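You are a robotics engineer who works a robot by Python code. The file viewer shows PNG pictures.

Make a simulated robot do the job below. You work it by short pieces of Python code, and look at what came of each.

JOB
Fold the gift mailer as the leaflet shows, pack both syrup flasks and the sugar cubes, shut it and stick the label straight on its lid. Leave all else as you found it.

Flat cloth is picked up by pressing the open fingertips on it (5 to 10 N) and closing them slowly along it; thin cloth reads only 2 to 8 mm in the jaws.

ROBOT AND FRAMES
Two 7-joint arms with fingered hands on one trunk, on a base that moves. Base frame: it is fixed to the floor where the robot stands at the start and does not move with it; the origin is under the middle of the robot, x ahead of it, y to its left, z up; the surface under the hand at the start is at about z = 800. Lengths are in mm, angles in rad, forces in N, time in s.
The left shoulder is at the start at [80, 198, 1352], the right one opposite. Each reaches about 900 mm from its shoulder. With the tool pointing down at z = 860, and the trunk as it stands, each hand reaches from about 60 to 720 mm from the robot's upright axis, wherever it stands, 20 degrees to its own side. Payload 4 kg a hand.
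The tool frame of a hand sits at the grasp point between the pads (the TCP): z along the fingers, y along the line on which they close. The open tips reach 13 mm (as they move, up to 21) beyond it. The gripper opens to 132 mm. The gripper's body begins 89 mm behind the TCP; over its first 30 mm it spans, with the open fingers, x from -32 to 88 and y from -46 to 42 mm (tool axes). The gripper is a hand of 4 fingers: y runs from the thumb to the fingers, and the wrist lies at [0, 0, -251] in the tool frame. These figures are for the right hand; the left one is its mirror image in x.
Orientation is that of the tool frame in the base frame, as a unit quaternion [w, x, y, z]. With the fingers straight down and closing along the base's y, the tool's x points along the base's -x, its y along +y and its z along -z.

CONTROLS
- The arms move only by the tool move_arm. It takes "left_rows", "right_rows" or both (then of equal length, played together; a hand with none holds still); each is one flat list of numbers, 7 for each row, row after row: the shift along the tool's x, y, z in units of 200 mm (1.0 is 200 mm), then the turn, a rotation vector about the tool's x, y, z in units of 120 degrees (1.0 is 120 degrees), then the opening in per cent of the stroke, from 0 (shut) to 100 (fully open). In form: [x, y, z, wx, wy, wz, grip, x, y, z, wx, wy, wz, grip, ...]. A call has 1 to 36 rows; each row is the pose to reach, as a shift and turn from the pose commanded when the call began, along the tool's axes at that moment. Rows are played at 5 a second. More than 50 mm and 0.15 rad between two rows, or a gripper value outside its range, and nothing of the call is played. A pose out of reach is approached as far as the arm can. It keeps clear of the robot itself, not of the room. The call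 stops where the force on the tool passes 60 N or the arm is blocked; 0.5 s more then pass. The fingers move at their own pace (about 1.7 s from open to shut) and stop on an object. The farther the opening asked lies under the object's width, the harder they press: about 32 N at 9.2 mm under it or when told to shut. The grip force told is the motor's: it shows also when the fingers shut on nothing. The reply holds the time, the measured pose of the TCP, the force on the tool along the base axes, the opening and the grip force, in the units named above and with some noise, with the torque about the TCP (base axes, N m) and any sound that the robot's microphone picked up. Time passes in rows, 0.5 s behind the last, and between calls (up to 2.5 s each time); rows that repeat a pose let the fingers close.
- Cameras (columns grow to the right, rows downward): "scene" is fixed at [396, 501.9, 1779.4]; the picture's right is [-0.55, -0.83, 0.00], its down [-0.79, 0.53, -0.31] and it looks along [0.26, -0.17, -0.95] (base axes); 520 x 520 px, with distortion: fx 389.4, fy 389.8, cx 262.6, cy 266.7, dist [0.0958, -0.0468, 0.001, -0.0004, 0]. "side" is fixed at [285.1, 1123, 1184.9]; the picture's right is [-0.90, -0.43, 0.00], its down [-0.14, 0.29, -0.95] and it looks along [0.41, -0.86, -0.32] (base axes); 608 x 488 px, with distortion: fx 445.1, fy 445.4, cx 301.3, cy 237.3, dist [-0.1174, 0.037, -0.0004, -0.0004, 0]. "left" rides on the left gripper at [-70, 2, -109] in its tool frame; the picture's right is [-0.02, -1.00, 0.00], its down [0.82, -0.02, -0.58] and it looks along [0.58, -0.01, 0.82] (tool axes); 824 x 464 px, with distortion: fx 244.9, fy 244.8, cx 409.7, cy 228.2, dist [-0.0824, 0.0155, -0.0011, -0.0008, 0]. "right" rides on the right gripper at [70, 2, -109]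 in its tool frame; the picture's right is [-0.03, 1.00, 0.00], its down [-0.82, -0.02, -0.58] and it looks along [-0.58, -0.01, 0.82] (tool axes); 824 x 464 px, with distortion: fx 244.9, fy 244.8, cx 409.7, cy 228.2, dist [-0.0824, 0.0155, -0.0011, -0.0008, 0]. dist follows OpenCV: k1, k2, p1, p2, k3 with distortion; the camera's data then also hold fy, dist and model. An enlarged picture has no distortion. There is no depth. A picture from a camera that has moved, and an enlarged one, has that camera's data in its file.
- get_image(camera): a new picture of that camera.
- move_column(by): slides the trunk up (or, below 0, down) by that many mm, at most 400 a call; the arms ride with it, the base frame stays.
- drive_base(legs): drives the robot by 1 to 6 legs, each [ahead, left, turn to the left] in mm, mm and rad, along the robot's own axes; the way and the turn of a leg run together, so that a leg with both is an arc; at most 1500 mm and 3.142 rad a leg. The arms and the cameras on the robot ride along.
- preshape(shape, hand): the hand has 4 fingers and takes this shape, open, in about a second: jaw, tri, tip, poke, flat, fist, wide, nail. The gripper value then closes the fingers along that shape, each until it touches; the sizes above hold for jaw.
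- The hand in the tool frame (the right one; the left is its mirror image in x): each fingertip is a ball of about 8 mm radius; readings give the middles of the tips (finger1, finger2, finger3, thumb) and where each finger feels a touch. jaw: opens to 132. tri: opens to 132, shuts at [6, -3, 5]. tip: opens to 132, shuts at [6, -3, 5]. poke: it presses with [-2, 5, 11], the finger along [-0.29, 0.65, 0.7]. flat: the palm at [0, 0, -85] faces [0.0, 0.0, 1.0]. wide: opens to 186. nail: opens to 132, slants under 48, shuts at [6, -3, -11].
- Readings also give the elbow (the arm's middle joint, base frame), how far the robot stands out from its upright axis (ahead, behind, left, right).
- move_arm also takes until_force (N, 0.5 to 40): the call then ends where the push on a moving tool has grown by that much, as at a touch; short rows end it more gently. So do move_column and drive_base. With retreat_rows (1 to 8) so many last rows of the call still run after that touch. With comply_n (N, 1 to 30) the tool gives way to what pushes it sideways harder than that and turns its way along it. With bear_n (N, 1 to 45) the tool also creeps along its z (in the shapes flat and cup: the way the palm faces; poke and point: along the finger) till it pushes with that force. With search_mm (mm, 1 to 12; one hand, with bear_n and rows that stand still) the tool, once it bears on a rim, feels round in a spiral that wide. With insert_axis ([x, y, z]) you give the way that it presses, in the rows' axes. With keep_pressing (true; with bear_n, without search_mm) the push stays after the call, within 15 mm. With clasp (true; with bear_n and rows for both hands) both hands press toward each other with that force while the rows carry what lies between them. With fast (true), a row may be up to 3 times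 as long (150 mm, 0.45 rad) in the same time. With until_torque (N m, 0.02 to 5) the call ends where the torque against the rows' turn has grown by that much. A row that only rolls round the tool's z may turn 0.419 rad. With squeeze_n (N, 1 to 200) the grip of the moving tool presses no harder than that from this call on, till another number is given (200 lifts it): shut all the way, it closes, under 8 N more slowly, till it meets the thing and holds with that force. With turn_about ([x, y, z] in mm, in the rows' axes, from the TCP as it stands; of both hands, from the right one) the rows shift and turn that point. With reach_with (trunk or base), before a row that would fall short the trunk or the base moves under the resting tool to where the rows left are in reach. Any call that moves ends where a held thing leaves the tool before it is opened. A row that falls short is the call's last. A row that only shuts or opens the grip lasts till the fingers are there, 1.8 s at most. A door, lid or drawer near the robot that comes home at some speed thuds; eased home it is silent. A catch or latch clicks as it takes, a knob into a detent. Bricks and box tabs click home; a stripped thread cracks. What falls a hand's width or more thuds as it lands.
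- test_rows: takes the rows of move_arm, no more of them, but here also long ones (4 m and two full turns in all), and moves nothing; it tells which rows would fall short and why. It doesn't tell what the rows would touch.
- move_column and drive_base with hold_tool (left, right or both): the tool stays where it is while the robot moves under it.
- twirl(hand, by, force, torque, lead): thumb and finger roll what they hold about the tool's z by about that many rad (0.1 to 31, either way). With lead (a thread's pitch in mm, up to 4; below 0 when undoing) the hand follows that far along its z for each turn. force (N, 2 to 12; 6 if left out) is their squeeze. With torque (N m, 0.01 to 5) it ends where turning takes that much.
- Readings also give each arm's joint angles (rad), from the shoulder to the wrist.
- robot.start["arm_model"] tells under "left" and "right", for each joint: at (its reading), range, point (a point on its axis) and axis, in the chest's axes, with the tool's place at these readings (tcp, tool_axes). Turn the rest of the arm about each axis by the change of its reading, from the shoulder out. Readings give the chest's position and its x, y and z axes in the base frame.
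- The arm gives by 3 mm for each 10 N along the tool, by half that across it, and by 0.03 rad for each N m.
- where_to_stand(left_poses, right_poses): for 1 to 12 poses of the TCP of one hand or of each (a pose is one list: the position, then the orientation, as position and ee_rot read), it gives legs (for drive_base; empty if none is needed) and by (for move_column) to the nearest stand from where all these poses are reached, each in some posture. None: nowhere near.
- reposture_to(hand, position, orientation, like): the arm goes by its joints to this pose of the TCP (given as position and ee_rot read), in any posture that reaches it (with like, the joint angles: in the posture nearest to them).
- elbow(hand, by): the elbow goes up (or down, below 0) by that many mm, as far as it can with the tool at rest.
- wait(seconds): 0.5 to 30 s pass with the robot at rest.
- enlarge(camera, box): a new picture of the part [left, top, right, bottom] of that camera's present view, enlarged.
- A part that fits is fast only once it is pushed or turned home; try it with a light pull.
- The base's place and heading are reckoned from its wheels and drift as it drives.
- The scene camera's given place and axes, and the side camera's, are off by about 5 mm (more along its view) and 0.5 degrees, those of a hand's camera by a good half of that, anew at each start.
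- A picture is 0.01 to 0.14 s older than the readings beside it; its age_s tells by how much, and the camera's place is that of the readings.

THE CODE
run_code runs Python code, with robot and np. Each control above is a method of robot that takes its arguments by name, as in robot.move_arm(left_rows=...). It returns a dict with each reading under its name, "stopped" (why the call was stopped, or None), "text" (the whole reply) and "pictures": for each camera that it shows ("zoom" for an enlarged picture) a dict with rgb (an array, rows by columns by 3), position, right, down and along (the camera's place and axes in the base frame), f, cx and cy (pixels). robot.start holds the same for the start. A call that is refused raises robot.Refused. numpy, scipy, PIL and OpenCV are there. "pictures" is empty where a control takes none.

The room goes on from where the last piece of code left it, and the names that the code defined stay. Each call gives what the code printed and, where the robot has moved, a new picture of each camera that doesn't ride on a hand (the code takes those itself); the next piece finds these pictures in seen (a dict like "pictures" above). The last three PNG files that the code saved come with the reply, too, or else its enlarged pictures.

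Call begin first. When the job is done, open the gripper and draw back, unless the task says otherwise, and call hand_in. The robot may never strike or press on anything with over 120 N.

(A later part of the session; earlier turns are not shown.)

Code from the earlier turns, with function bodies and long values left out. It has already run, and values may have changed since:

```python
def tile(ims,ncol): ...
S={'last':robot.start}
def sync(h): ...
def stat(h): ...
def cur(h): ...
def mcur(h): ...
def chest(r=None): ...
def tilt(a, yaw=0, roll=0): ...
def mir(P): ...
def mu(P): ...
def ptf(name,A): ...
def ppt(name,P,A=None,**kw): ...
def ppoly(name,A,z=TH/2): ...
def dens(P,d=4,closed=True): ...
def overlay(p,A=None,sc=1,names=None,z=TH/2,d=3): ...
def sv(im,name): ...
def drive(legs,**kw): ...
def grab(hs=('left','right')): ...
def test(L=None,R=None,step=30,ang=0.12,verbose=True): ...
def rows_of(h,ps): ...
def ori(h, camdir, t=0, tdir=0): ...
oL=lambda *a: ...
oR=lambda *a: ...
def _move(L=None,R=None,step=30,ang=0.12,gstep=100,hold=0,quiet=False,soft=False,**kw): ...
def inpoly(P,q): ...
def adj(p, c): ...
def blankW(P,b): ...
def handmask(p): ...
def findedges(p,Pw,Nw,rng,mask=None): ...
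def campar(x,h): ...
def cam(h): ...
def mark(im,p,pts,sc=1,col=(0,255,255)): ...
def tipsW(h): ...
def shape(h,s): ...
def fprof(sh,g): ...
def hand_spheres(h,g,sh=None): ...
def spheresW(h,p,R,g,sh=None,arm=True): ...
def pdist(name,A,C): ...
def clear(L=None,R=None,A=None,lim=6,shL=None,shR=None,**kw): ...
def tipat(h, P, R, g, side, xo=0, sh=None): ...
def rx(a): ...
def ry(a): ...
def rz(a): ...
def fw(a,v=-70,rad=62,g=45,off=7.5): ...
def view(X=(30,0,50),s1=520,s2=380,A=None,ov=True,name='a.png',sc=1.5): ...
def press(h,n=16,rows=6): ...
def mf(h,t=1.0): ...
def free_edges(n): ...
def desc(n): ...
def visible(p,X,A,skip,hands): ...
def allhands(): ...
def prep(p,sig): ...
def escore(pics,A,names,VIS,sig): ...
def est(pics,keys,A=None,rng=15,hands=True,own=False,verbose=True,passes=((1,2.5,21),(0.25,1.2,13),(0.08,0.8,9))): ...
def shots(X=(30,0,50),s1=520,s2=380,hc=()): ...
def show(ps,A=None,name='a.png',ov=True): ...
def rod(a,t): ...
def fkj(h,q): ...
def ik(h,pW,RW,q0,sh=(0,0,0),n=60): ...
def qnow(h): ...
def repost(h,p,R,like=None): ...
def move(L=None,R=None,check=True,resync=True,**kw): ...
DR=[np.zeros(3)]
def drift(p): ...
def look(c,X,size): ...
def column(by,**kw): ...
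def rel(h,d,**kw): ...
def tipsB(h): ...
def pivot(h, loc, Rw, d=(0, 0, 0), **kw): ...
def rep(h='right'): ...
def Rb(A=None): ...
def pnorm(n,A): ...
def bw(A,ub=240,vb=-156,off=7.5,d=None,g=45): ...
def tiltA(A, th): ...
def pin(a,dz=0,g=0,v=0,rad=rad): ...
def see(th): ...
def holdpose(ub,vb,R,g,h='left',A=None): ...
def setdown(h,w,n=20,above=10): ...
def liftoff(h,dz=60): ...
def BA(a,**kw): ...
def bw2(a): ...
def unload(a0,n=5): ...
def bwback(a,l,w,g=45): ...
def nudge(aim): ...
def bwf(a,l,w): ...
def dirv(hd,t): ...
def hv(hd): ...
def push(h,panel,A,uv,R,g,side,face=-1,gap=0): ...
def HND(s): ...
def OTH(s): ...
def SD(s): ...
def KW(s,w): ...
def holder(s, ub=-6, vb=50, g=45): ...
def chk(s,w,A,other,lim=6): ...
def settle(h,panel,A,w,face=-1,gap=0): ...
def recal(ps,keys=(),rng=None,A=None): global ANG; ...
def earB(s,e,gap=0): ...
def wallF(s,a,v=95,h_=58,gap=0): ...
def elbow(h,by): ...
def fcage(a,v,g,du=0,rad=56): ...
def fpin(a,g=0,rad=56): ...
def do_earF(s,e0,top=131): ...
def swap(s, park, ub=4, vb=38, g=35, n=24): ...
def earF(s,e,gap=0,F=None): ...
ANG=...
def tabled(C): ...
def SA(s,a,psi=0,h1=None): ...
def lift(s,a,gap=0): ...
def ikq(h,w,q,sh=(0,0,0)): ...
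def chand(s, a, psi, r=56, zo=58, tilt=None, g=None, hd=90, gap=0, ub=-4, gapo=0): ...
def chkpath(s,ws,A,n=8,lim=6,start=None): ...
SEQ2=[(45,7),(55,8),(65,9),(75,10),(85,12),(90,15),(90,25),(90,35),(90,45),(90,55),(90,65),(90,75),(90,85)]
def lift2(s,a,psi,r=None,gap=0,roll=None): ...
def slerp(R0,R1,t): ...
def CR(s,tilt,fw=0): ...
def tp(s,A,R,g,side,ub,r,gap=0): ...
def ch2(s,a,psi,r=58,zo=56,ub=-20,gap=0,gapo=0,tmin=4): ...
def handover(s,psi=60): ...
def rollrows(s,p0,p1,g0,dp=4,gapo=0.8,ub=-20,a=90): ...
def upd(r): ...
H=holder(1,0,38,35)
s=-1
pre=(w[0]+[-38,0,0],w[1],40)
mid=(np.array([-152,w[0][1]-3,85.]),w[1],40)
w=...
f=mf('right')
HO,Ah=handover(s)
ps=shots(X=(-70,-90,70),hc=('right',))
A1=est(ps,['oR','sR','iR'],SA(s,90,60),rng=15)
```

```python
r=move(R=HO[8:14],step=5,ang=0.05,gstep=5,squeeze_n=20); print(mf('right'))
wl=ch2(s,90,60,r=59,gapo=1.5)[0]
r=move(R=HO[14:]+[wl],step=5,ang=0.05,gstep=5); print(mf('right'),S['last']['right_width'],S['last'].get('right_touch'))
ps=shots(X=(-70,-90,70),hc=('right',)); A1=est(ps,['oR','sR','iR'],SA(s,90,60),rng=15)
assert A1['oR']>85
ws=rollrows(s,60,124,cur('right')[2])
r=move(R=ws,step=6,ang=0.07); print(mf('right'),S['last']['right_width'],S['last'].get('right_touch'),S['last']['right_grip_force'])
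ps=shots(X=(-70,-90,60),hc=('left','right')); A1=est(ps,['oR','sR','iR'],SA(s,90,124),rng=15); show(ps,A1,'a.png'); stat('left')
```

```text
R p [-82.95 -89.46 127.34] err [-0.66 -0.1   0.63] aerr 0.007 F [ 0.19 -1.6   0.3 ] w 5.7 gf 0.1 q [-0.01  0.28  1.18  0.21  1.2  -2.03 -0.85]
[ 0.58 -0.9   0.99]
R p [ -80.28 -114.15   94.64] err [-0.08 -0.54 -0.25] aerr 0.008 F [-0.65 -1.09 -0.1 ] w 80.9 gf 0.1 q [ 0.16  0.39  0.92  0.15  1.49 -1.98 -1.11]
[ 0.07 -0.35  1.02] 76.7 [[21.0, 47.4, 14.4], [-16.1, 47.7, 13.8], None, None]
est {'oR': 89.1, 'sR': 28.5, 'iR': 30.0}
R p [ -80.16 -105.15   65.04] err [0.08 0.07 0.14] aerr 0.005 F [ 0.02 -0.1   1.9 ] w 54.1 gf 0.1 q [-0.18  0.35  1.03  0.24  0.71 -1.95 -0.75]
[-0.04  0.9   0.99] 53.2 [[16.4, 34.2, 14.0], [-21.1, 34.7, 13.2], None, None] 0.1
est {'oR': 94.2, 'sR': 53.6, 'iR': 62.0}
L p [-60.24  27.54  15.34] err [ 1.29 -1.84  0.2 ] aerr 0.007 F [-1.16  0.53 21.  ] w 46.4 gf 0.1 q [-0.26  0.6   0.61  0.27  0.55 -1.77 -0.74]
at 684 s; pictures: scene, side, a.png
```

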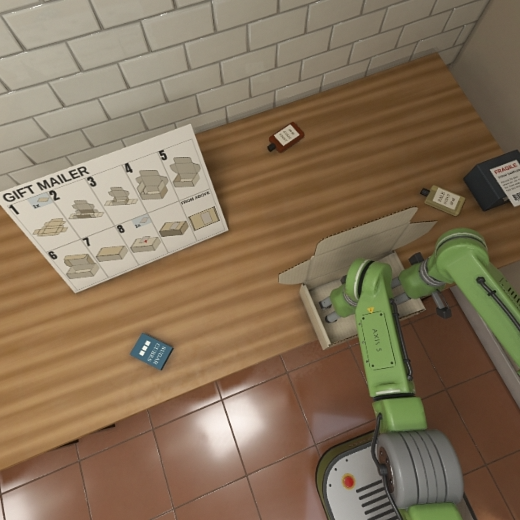

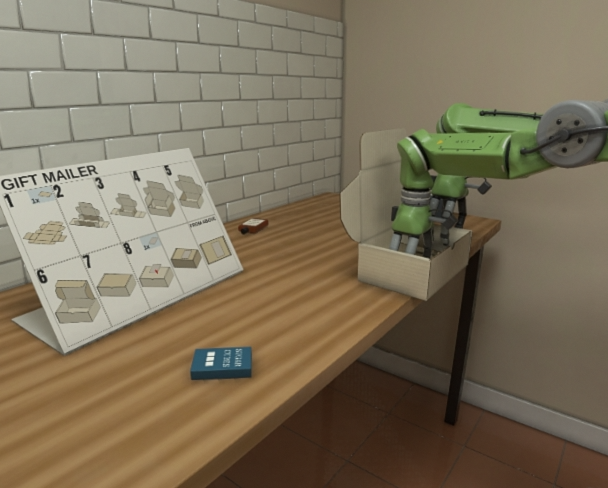

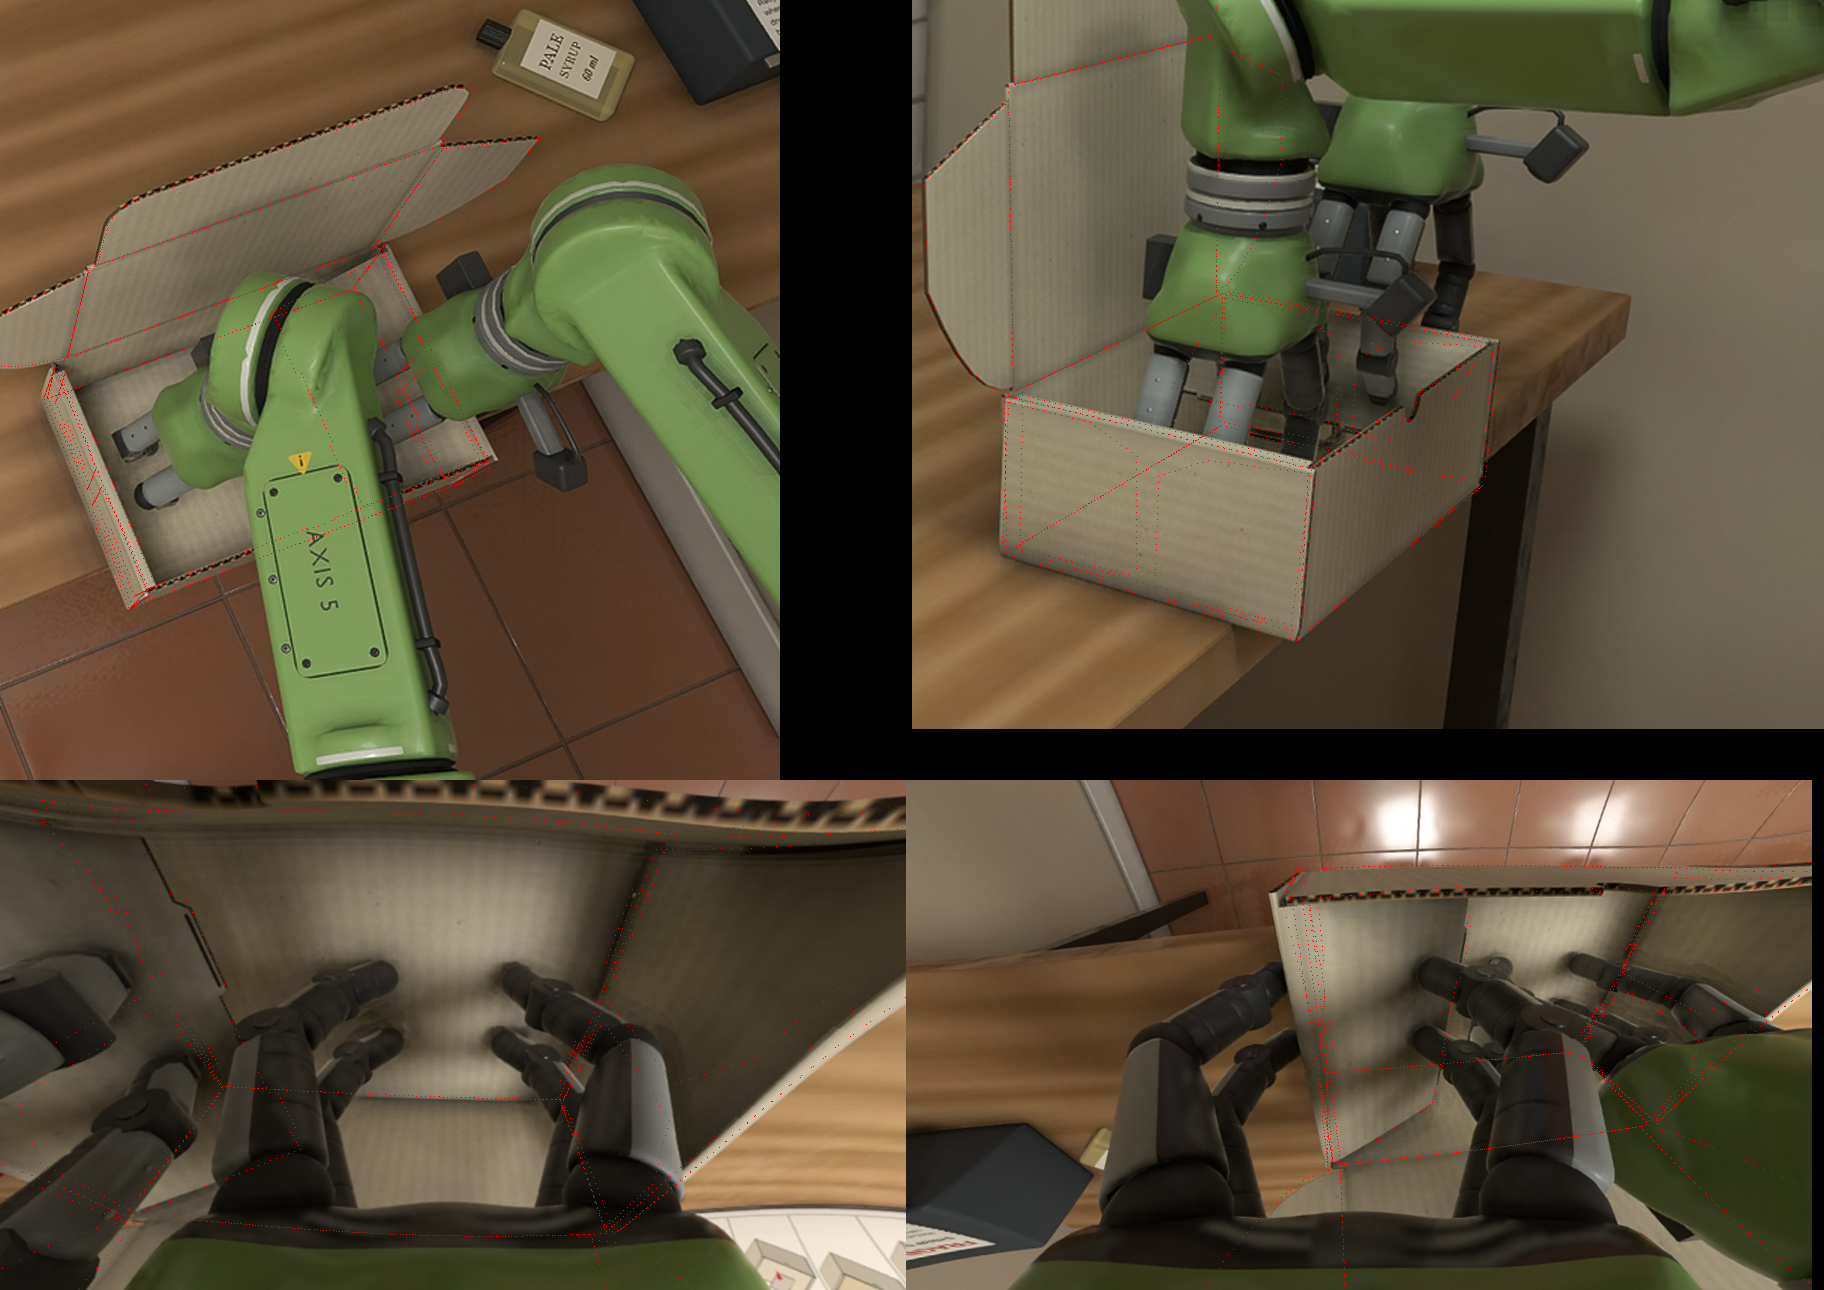

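```python
ws=rollrows(s,124,162,cur('right')[2],dp=3,gapo=0.3)
r=move(R=ws,step=6,ang=0.07); f=mf('right'); print(f,S['last']['right_width'],S['last'].get('right_touch'),S['last']['right_grip_force'])
assert np.linalg.norm(f)<12
ws=rollrows(s,162,180,cur('right')[2],dp=2.2,gapo=0.0)
ws=[(np.array([w[0][0],w[0][1],max(w[0][2],42)]),w[1],w[2]) for w in ws]
r=move(R=ws,step=6,ang=0.07,hold=2); print(mf('right'),S['last']['right_width'],S['last'].get('right_touch'),S['last']['right_grip_force'])
A=SA(s,90,180)
p1=look('left',ppt('base',[-40,-113,3],A),60); p2=look('left',ppt('base',[40,-113,3],A),60)
sv(tile([p1['rgb'],p2['rgb']],2),'b.png')
```

```text
R p [ -79.48 -118.58   43.14] err [ 0.64 -0.43  0.41] aerr 0.006 F [ 0.61 -0.36  0.5 ] w 27.5 gf 7.4 q [-0.15  0.34  0.97  0.26  0.68 -1.9  -0.81]
[-0.03  0.9   1.15] 28.7 [[17.6, 15.9, 7.5], [-18.6, 16.8, 7.6], None, None] 0.1
R p [ -80.36 -124.99   40.94] err [-0.31  0.91 -1.06] aerr 0.006 F [0.36 2.67 0.4 ] w 19.1 gf 19.9 q [-0.14  0.33  0.98  0.26  0.68 -1.9  -0.82]
[0.16 2.48 0.25] 18.9 [[18.8, 5.2, 0.4], [-18.3, 5.7, 0.8], [-18.7, -5.1, 1.9], [18.3, -5.5, 2.2]] 20.3
at 692 s; pictures: scene, side, b.png
```

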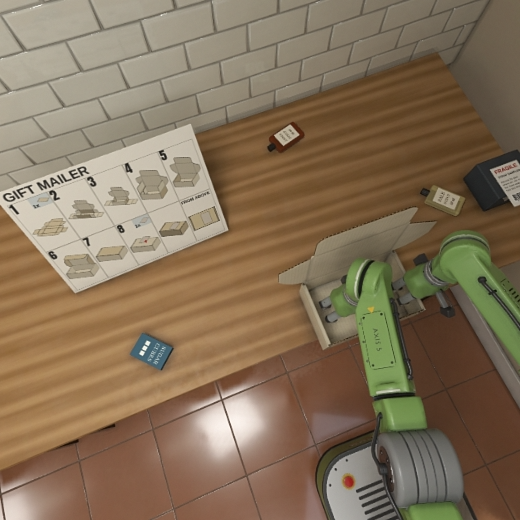

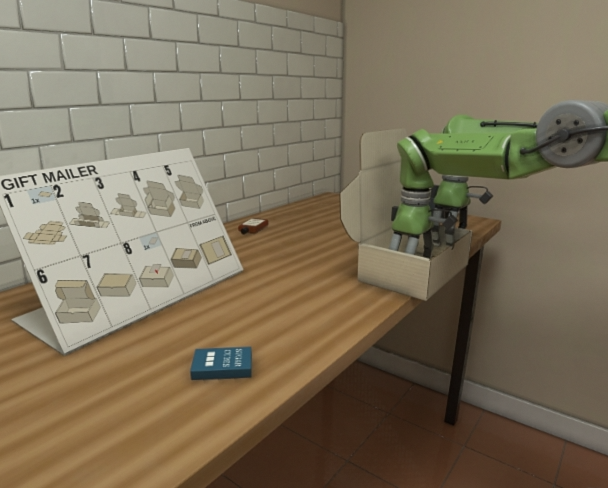

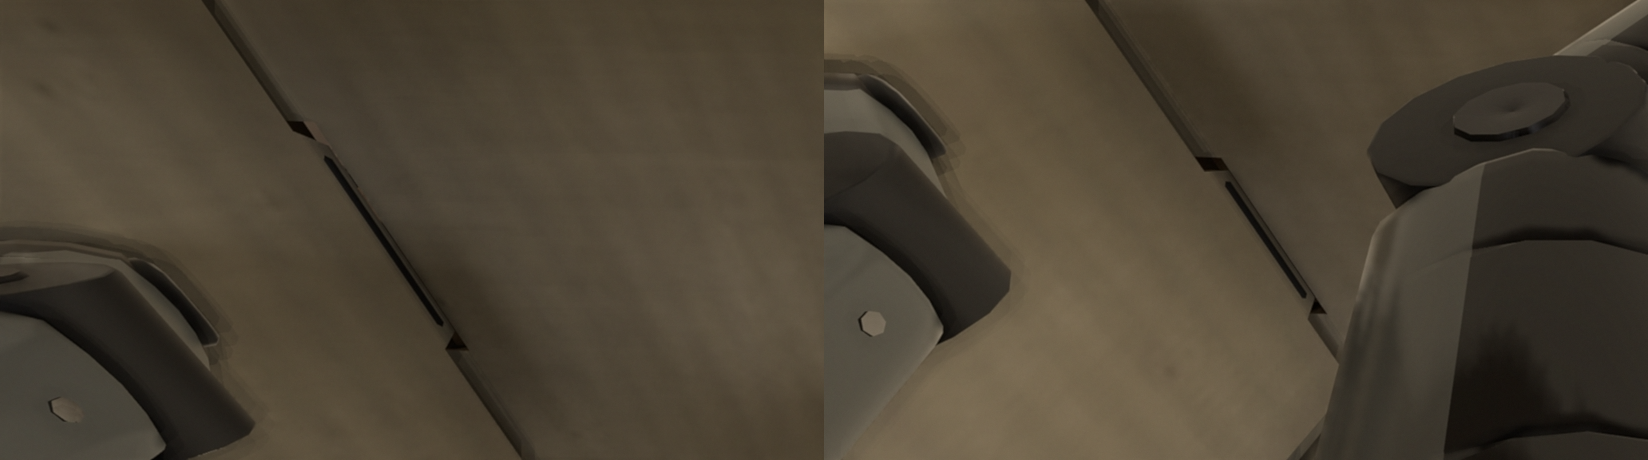

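```python
p,R=mcur('right'); R=cur('right')[1]
r=move(R=[(p+[0,-0.5,0],R,0)],hold=4,resync=False,squeeze_n=26); print(S['last'].get('right_touch'))
p1=look('left',ppt('base',[-40,-113,3],A),60); p2=look('left',ppt('base',[40,-113,3],A),60)
for g in (15,20):
    r=move(R=[(p,R,g)],hold=2,resync=False); print(S['last'].get('right_touch'))
p3=look('left',ppt('base',[-40,-113,3],A),60); p4=look('left',ppt('base',[40,-113,3],A),60)
sv(tile([p1['rgb'],p2['rgb'],p3['rgb'],p4['rgb']],2),'b.png')
```

```text
R p [ -80.07 -125.33   40.94] err [ 0.27  0.26 -0.1 ] aerr 0.005 F [ 0.8   4.63 -2.4 ] w 18.7 gf 26.4 q [-0.14  0.33  0.98  0.26  0.68 -1.9  -0.82]
[[17.7, 4.7, 0.0], [-17.0, 5.1, 1.4], [-17.7, -3.8, 2.1], [18.2, -5.0, 2.5]]
R p [ -79.53 -125.81   42.84] err [ 0.8  -0.73  1.8 ] aerr 0.007 F [-0.12  0.07 -2.3 ] w 21.2 gf 0.1 q [-0.14  0.33  0.98  0.26  0.69 -1.9  -0.82]
[[18.5, 5.3, 1.8], [-17.6, 4.6, 2.4], [-17.7, -4.0, 2.0], [18.4, -5.9, 2.3]]
  SOUND: heard: click, click
  >> None | ['heard: click, click']
R p [ -79.36 -126.08   42.34] err [ 0.97 -0.99  1.3 ] aerr 0.007 F [0.05 1.04 0.1 ] w 24.9 gf 0.0 q [-0.14  0.33  0.98  0.26  0.68 -1.9  -0.82]
None
at 697 s; pictures: scene, side, b.png
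```

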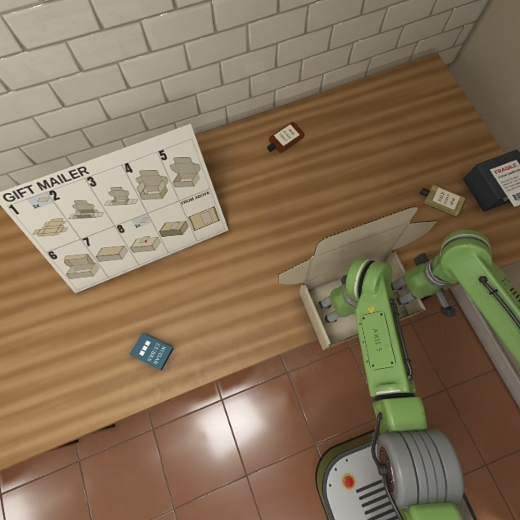

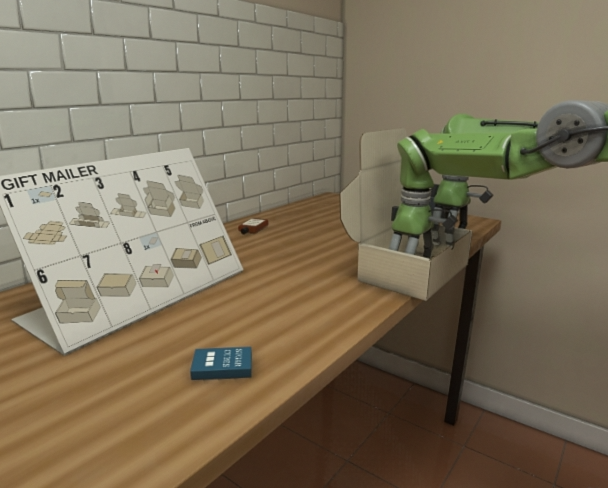

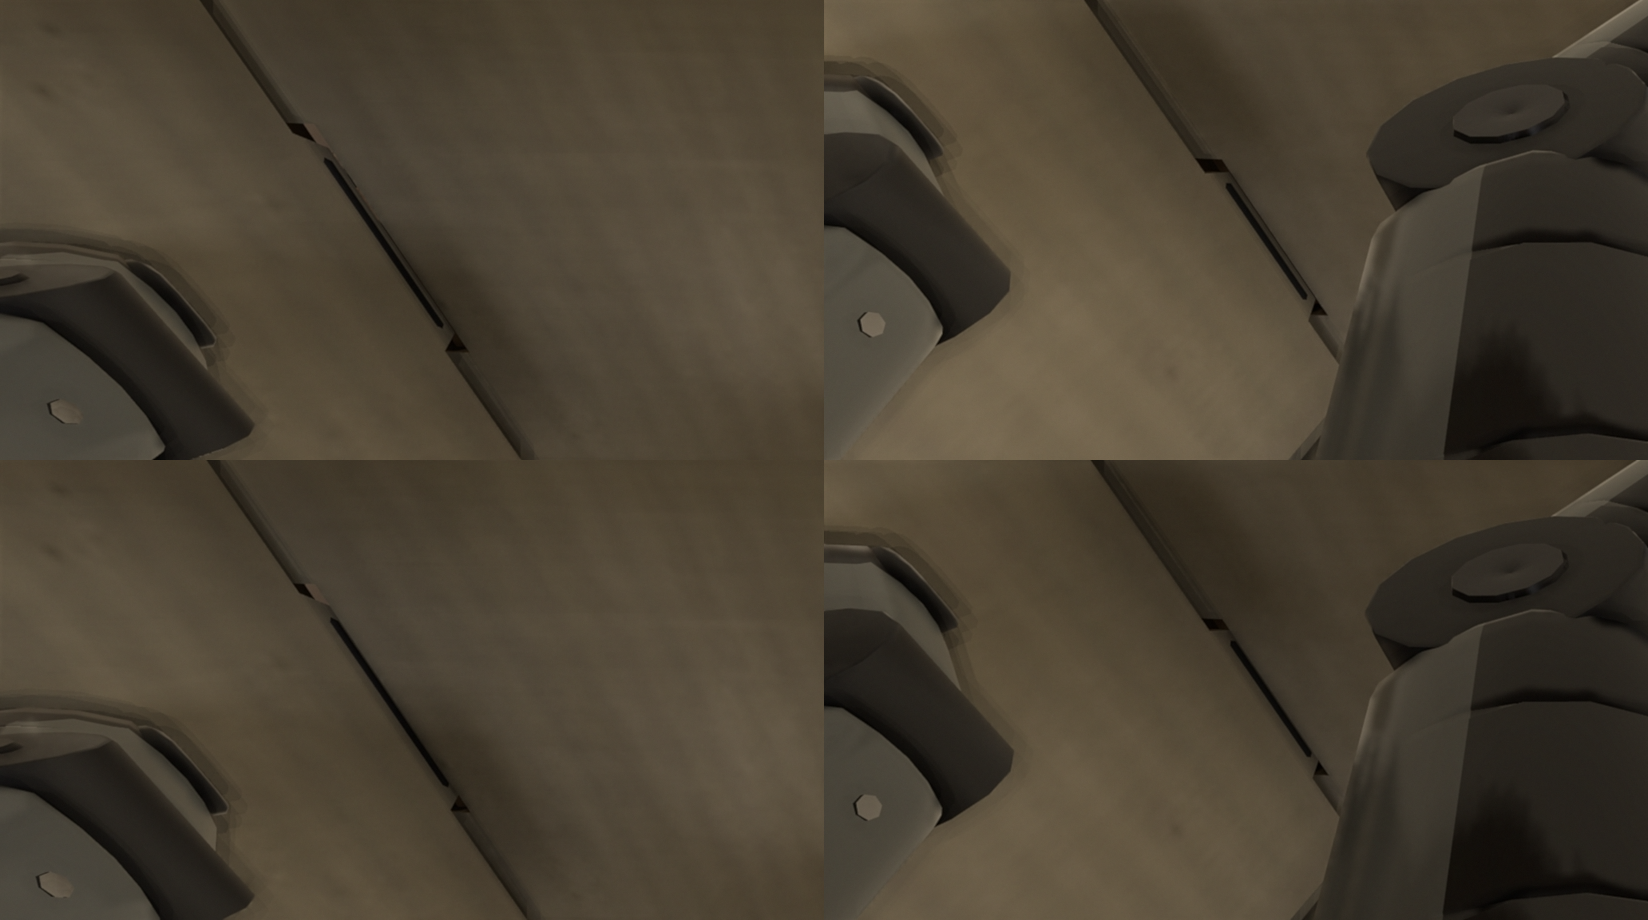

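```python
move(R=[(p+[0,-3,0],R,35)],hold=1,resync=False)
move(R=[(p+[0,-8,70],R,35),([-100,-220,150],oR(179,10,90),35)],step=20)
ANG.update(oR=90,sR=90,iR=90,eFR=90,eBR=90)
for g in (0,20,35,45,55,65,75,100): print(g,np.round(fprof('jaw',g),1).tolist())
drive([[42,0,0]],hold_tool='both'); stat('left')
ps=shots(X=(-60,0,50),hc=('left','right')); show(ps,ANG,'a.png')
```

```text
R p [ -80.6  -128.55   41.34] err [-0.27 -0.47  0.3 ] aerr 0.007 F [-0.48  0.7   0.2 ] w 44.7 gf 0.0 q [-0.13  0.33  0.98  0.27  0.68 -1.9  -0.83]
R p [-103.14 -219.84  149.64] err [-3.14  0.16 -0.36] aerr 0.004 F [-0.24  0.97  0.  ] w 46.1 gf 0.0 q [ 0.09  0.2   1.4   0.18  0.98 -2.24 -0.8 ]
0 [[37.0, -38.5], [22.5, -7.5], [5.5, 5.7]]
20 [[47.0, -41.5], [36.2, -9.2], [20.2, 5.4]]
35 [[52.6, -43.2], [45.1, -10.3], [30.8, 5.2]]
45 [[53.7, -43.6], [49.2, -10.9], [37.5, 5.2]]
55 [[54.9, -44.1], [53.4, -11.4], [44.1, 5.1]]
65 [[56.0, -44.5], [57.5, -12.0], [50.8, 5.1]]
75 [[57.1, -44.9], [61.6, -12.6], [57.4, 5.1]]
100 [[60.0, -46.0], [72.0, -14.0], [74.0, 5.0]]
base [-643.61  -24.54] 0.16982979880791405 None []
L p [-58.93  29.31  14.84] err [0. 0. 0.] aerr 0.000 F [-0.34 -0.29 18.7 ] w 47.5 gf 0.0 q [-0.28  0.3   0.9   0.35  0.6  -1.87 -0.67]
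at 702 s; pictures: scene, side, a.png
```

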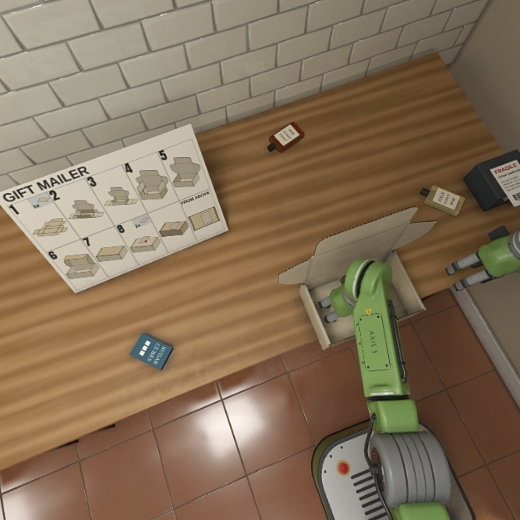

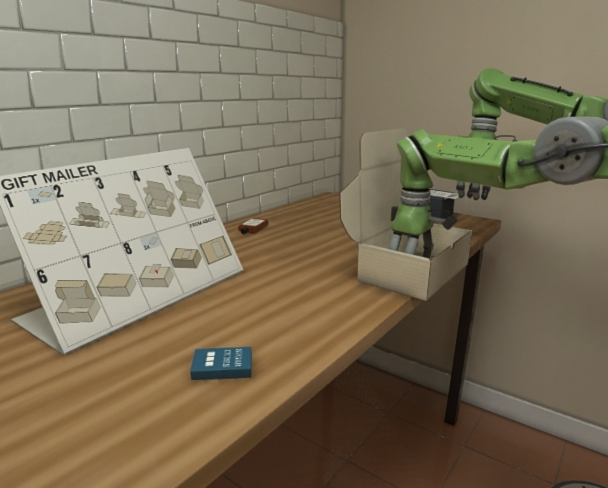

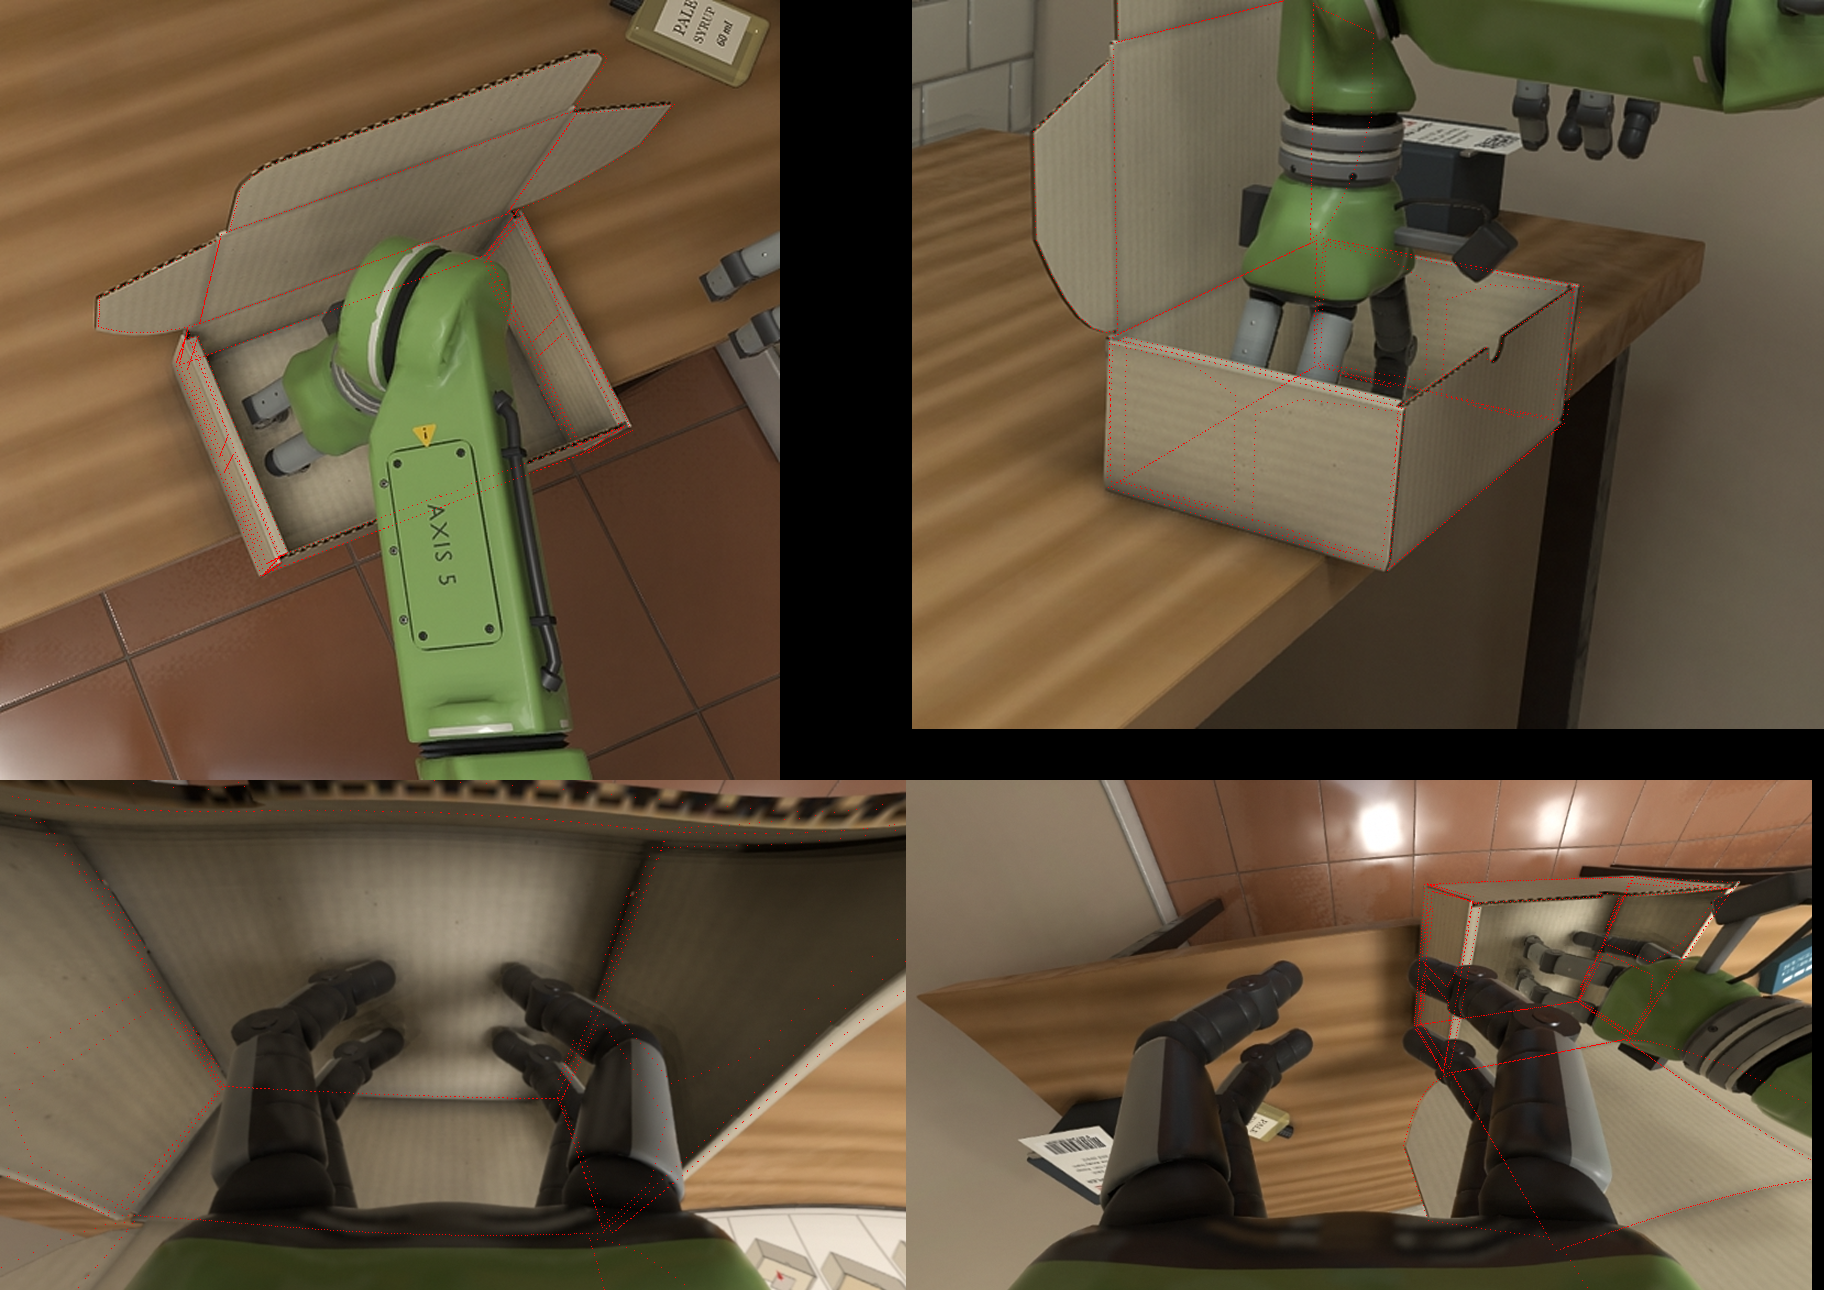

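```python
press('left',4,5)
p,R=mcur('left'); sync('left')
r=move(L=[(p+[50,3,0],None,None)],step=6,bear_n=4,check=False,resync=False)
liftoff('left',135)
move(L=[([-40,230,170],oL(-150),35)])
ANG.update(x=-11,y=-6)
ps=shots(X=(-10,0,50),hc=('left','right')); ANG=est(ps[:2],['x','y','yaw'],ANG,rng={'x':20,'y':10,'yaw':4}); recal(ps,['F','B','lid','wR','wL','T'],rng={'F':3,'B':3,'lid':3,'wR':4,'wL':4,'T':4}); show(ps,ANG,'a.png')
```

```text
L p [-61.74  29.43  16.34] err [0. 0. 0.] aerr 0.000 F [-0.12 -1.16  0.8 ] w 48.2 gf 0.0 q [-0.28  0.29  0.92  0.35  0.61 -1.89 -0.66]
L p [-12.82  33.31  16.44] err [0. 0. 0.] aerr 0.000 F [-1.92 -0.17  4.1 ] w 47.2 gf 0.0 q [-0.26  0.63  0.59  0.25  0.55 -1.76 -0.75]
L p [-40.13 227.58 171.24] err [-0.13 -2.42  1.24] aerr 0.005 F [ 0.22 -0.46 -0.4 ] w 46.7 gf 0.0 q [ 0.09  0.35  1.36  0.08  0.79 -2.22 -0.36]
est {'x': -36.4, 'y': -15.6, 'yaw': -3.7}
est {'x': -43.6, 'y': -14.5, 'yaw': -3.8, 'F': 88.2, 'B': 88.3, 'lid': -0.6, 'wR': 0.7, 'wL': 5.3, 'T': -0.9}
est {'x': -50.3, 'y': -14.3, 'yaw': -3.1}
drift [-2.93 -1.98 -0.1 ]
at 711 s; pictures: scene, side, a.png
```

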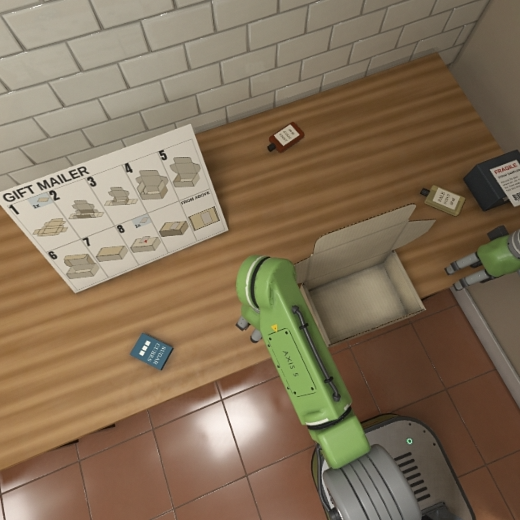

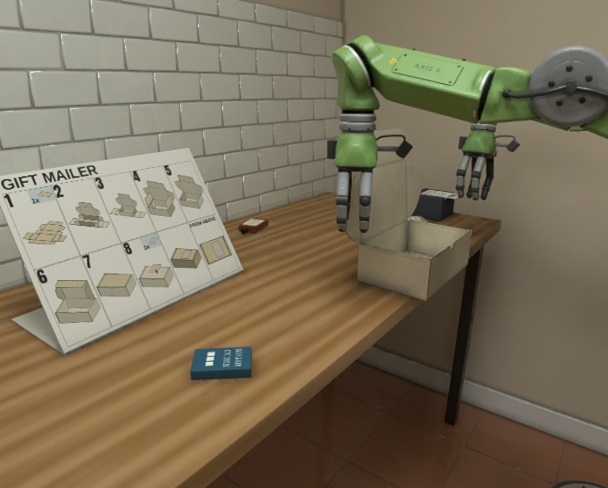

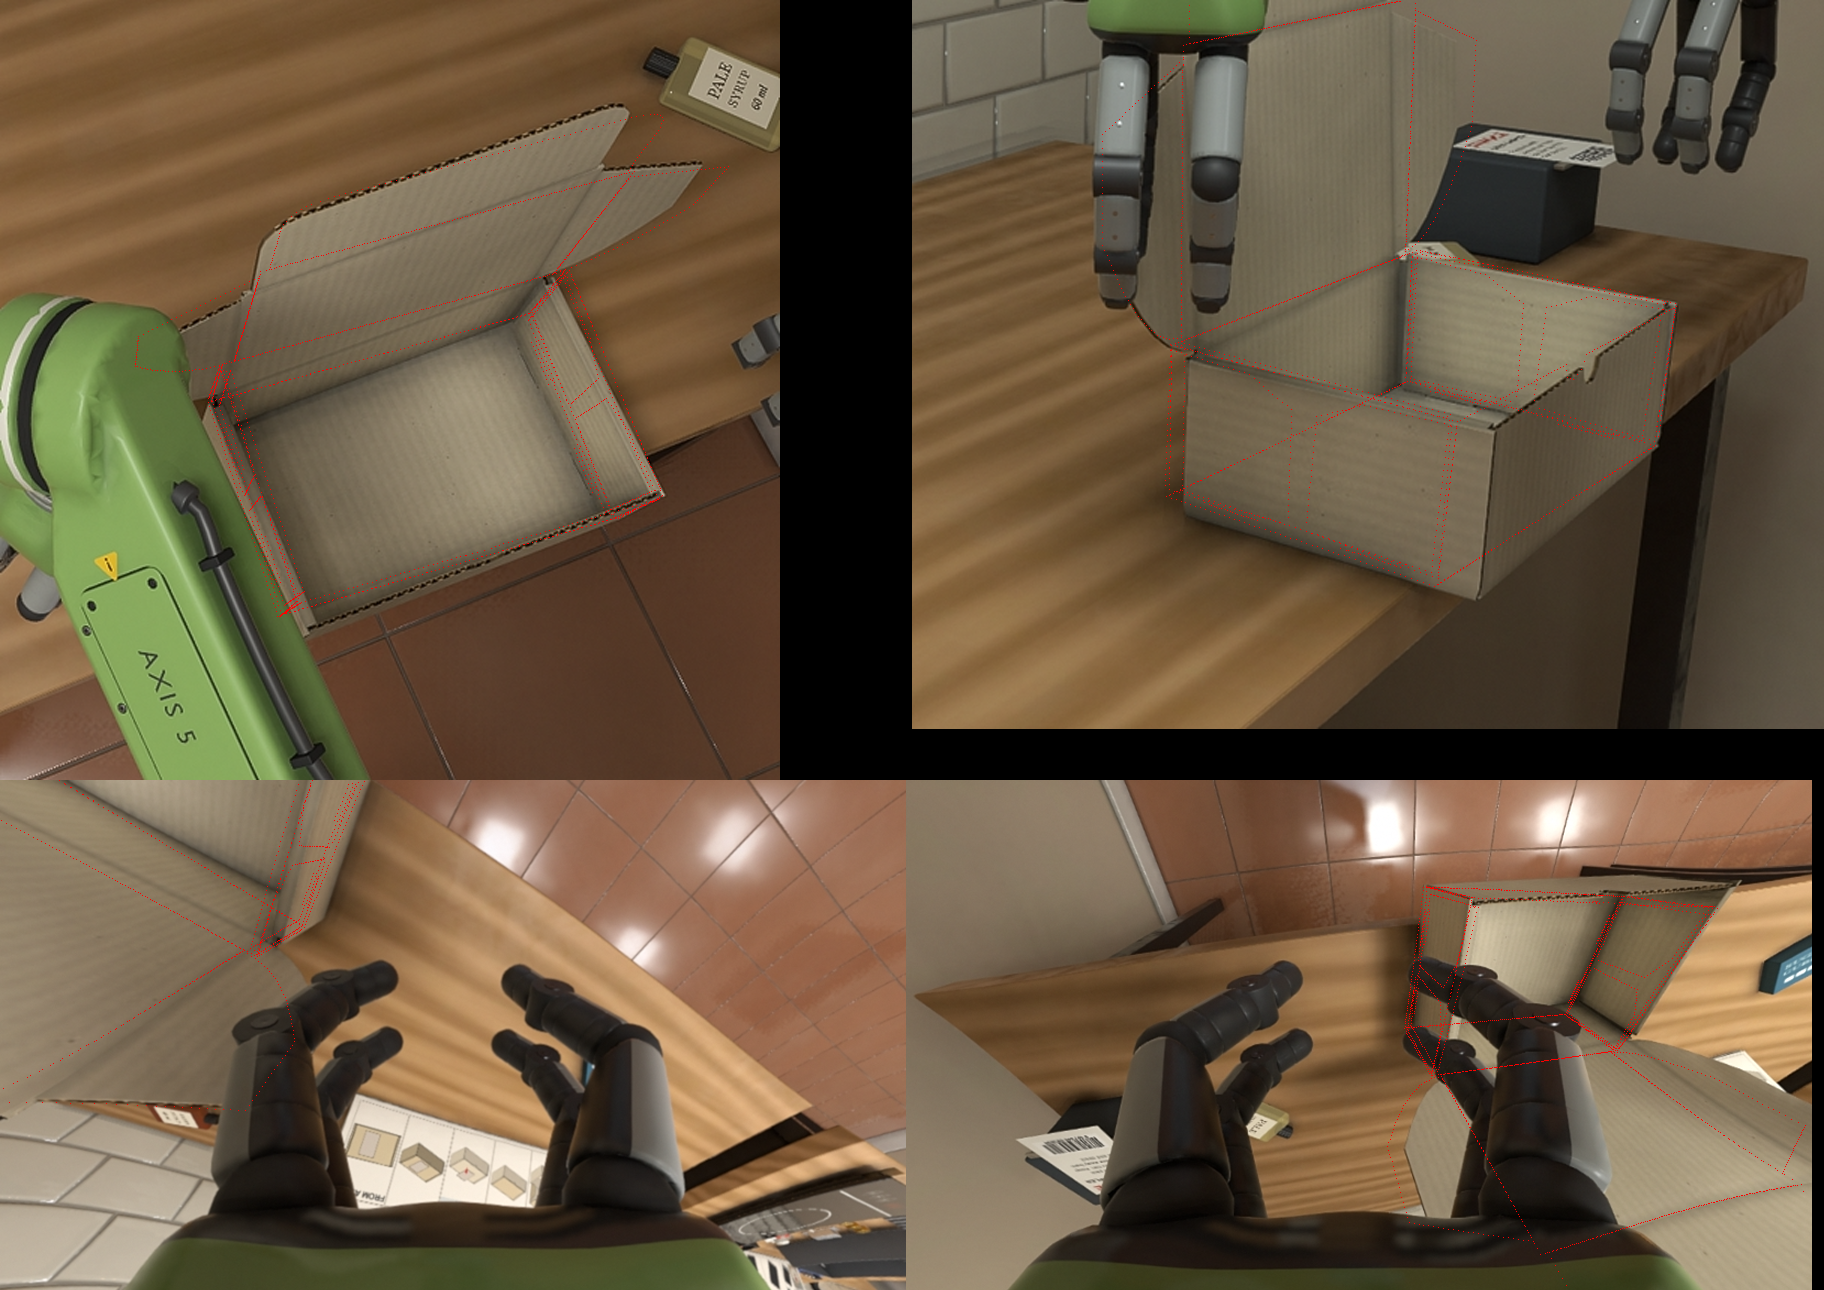

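```python
DR[0]=np.array([2.39,-2.1,-0.1]); ANG.update(x=-60.9,y=-8.7,yaw=0.4,F=91,B=86,lid=0,wL=0,wR=4.4,T=0)
ps=shots(X=(-50,0,50),hc=('left','right')); recal(ps,['F','B','lid','wR','wL','T'],rng={'F':3,'B':3,'lid':4,'wR':4,'wL':4,'T':4}); show(ps,ANG,'a.png')
```

```text
est {'x': -58.4, 'y': -7.5, 'yaw': 0.6, 'F': 91.8, 'B': 85.7, 'lid': 0.0, 'wR': 6.8, 'wL': 0.1, 'T': -1.9}
est {'x': -60.1, 'y': -5.6, 'yaw': 0.7}
drift [ 1.04 -0.61 -0.1 ]
at 711 s; pictures: a.png
```

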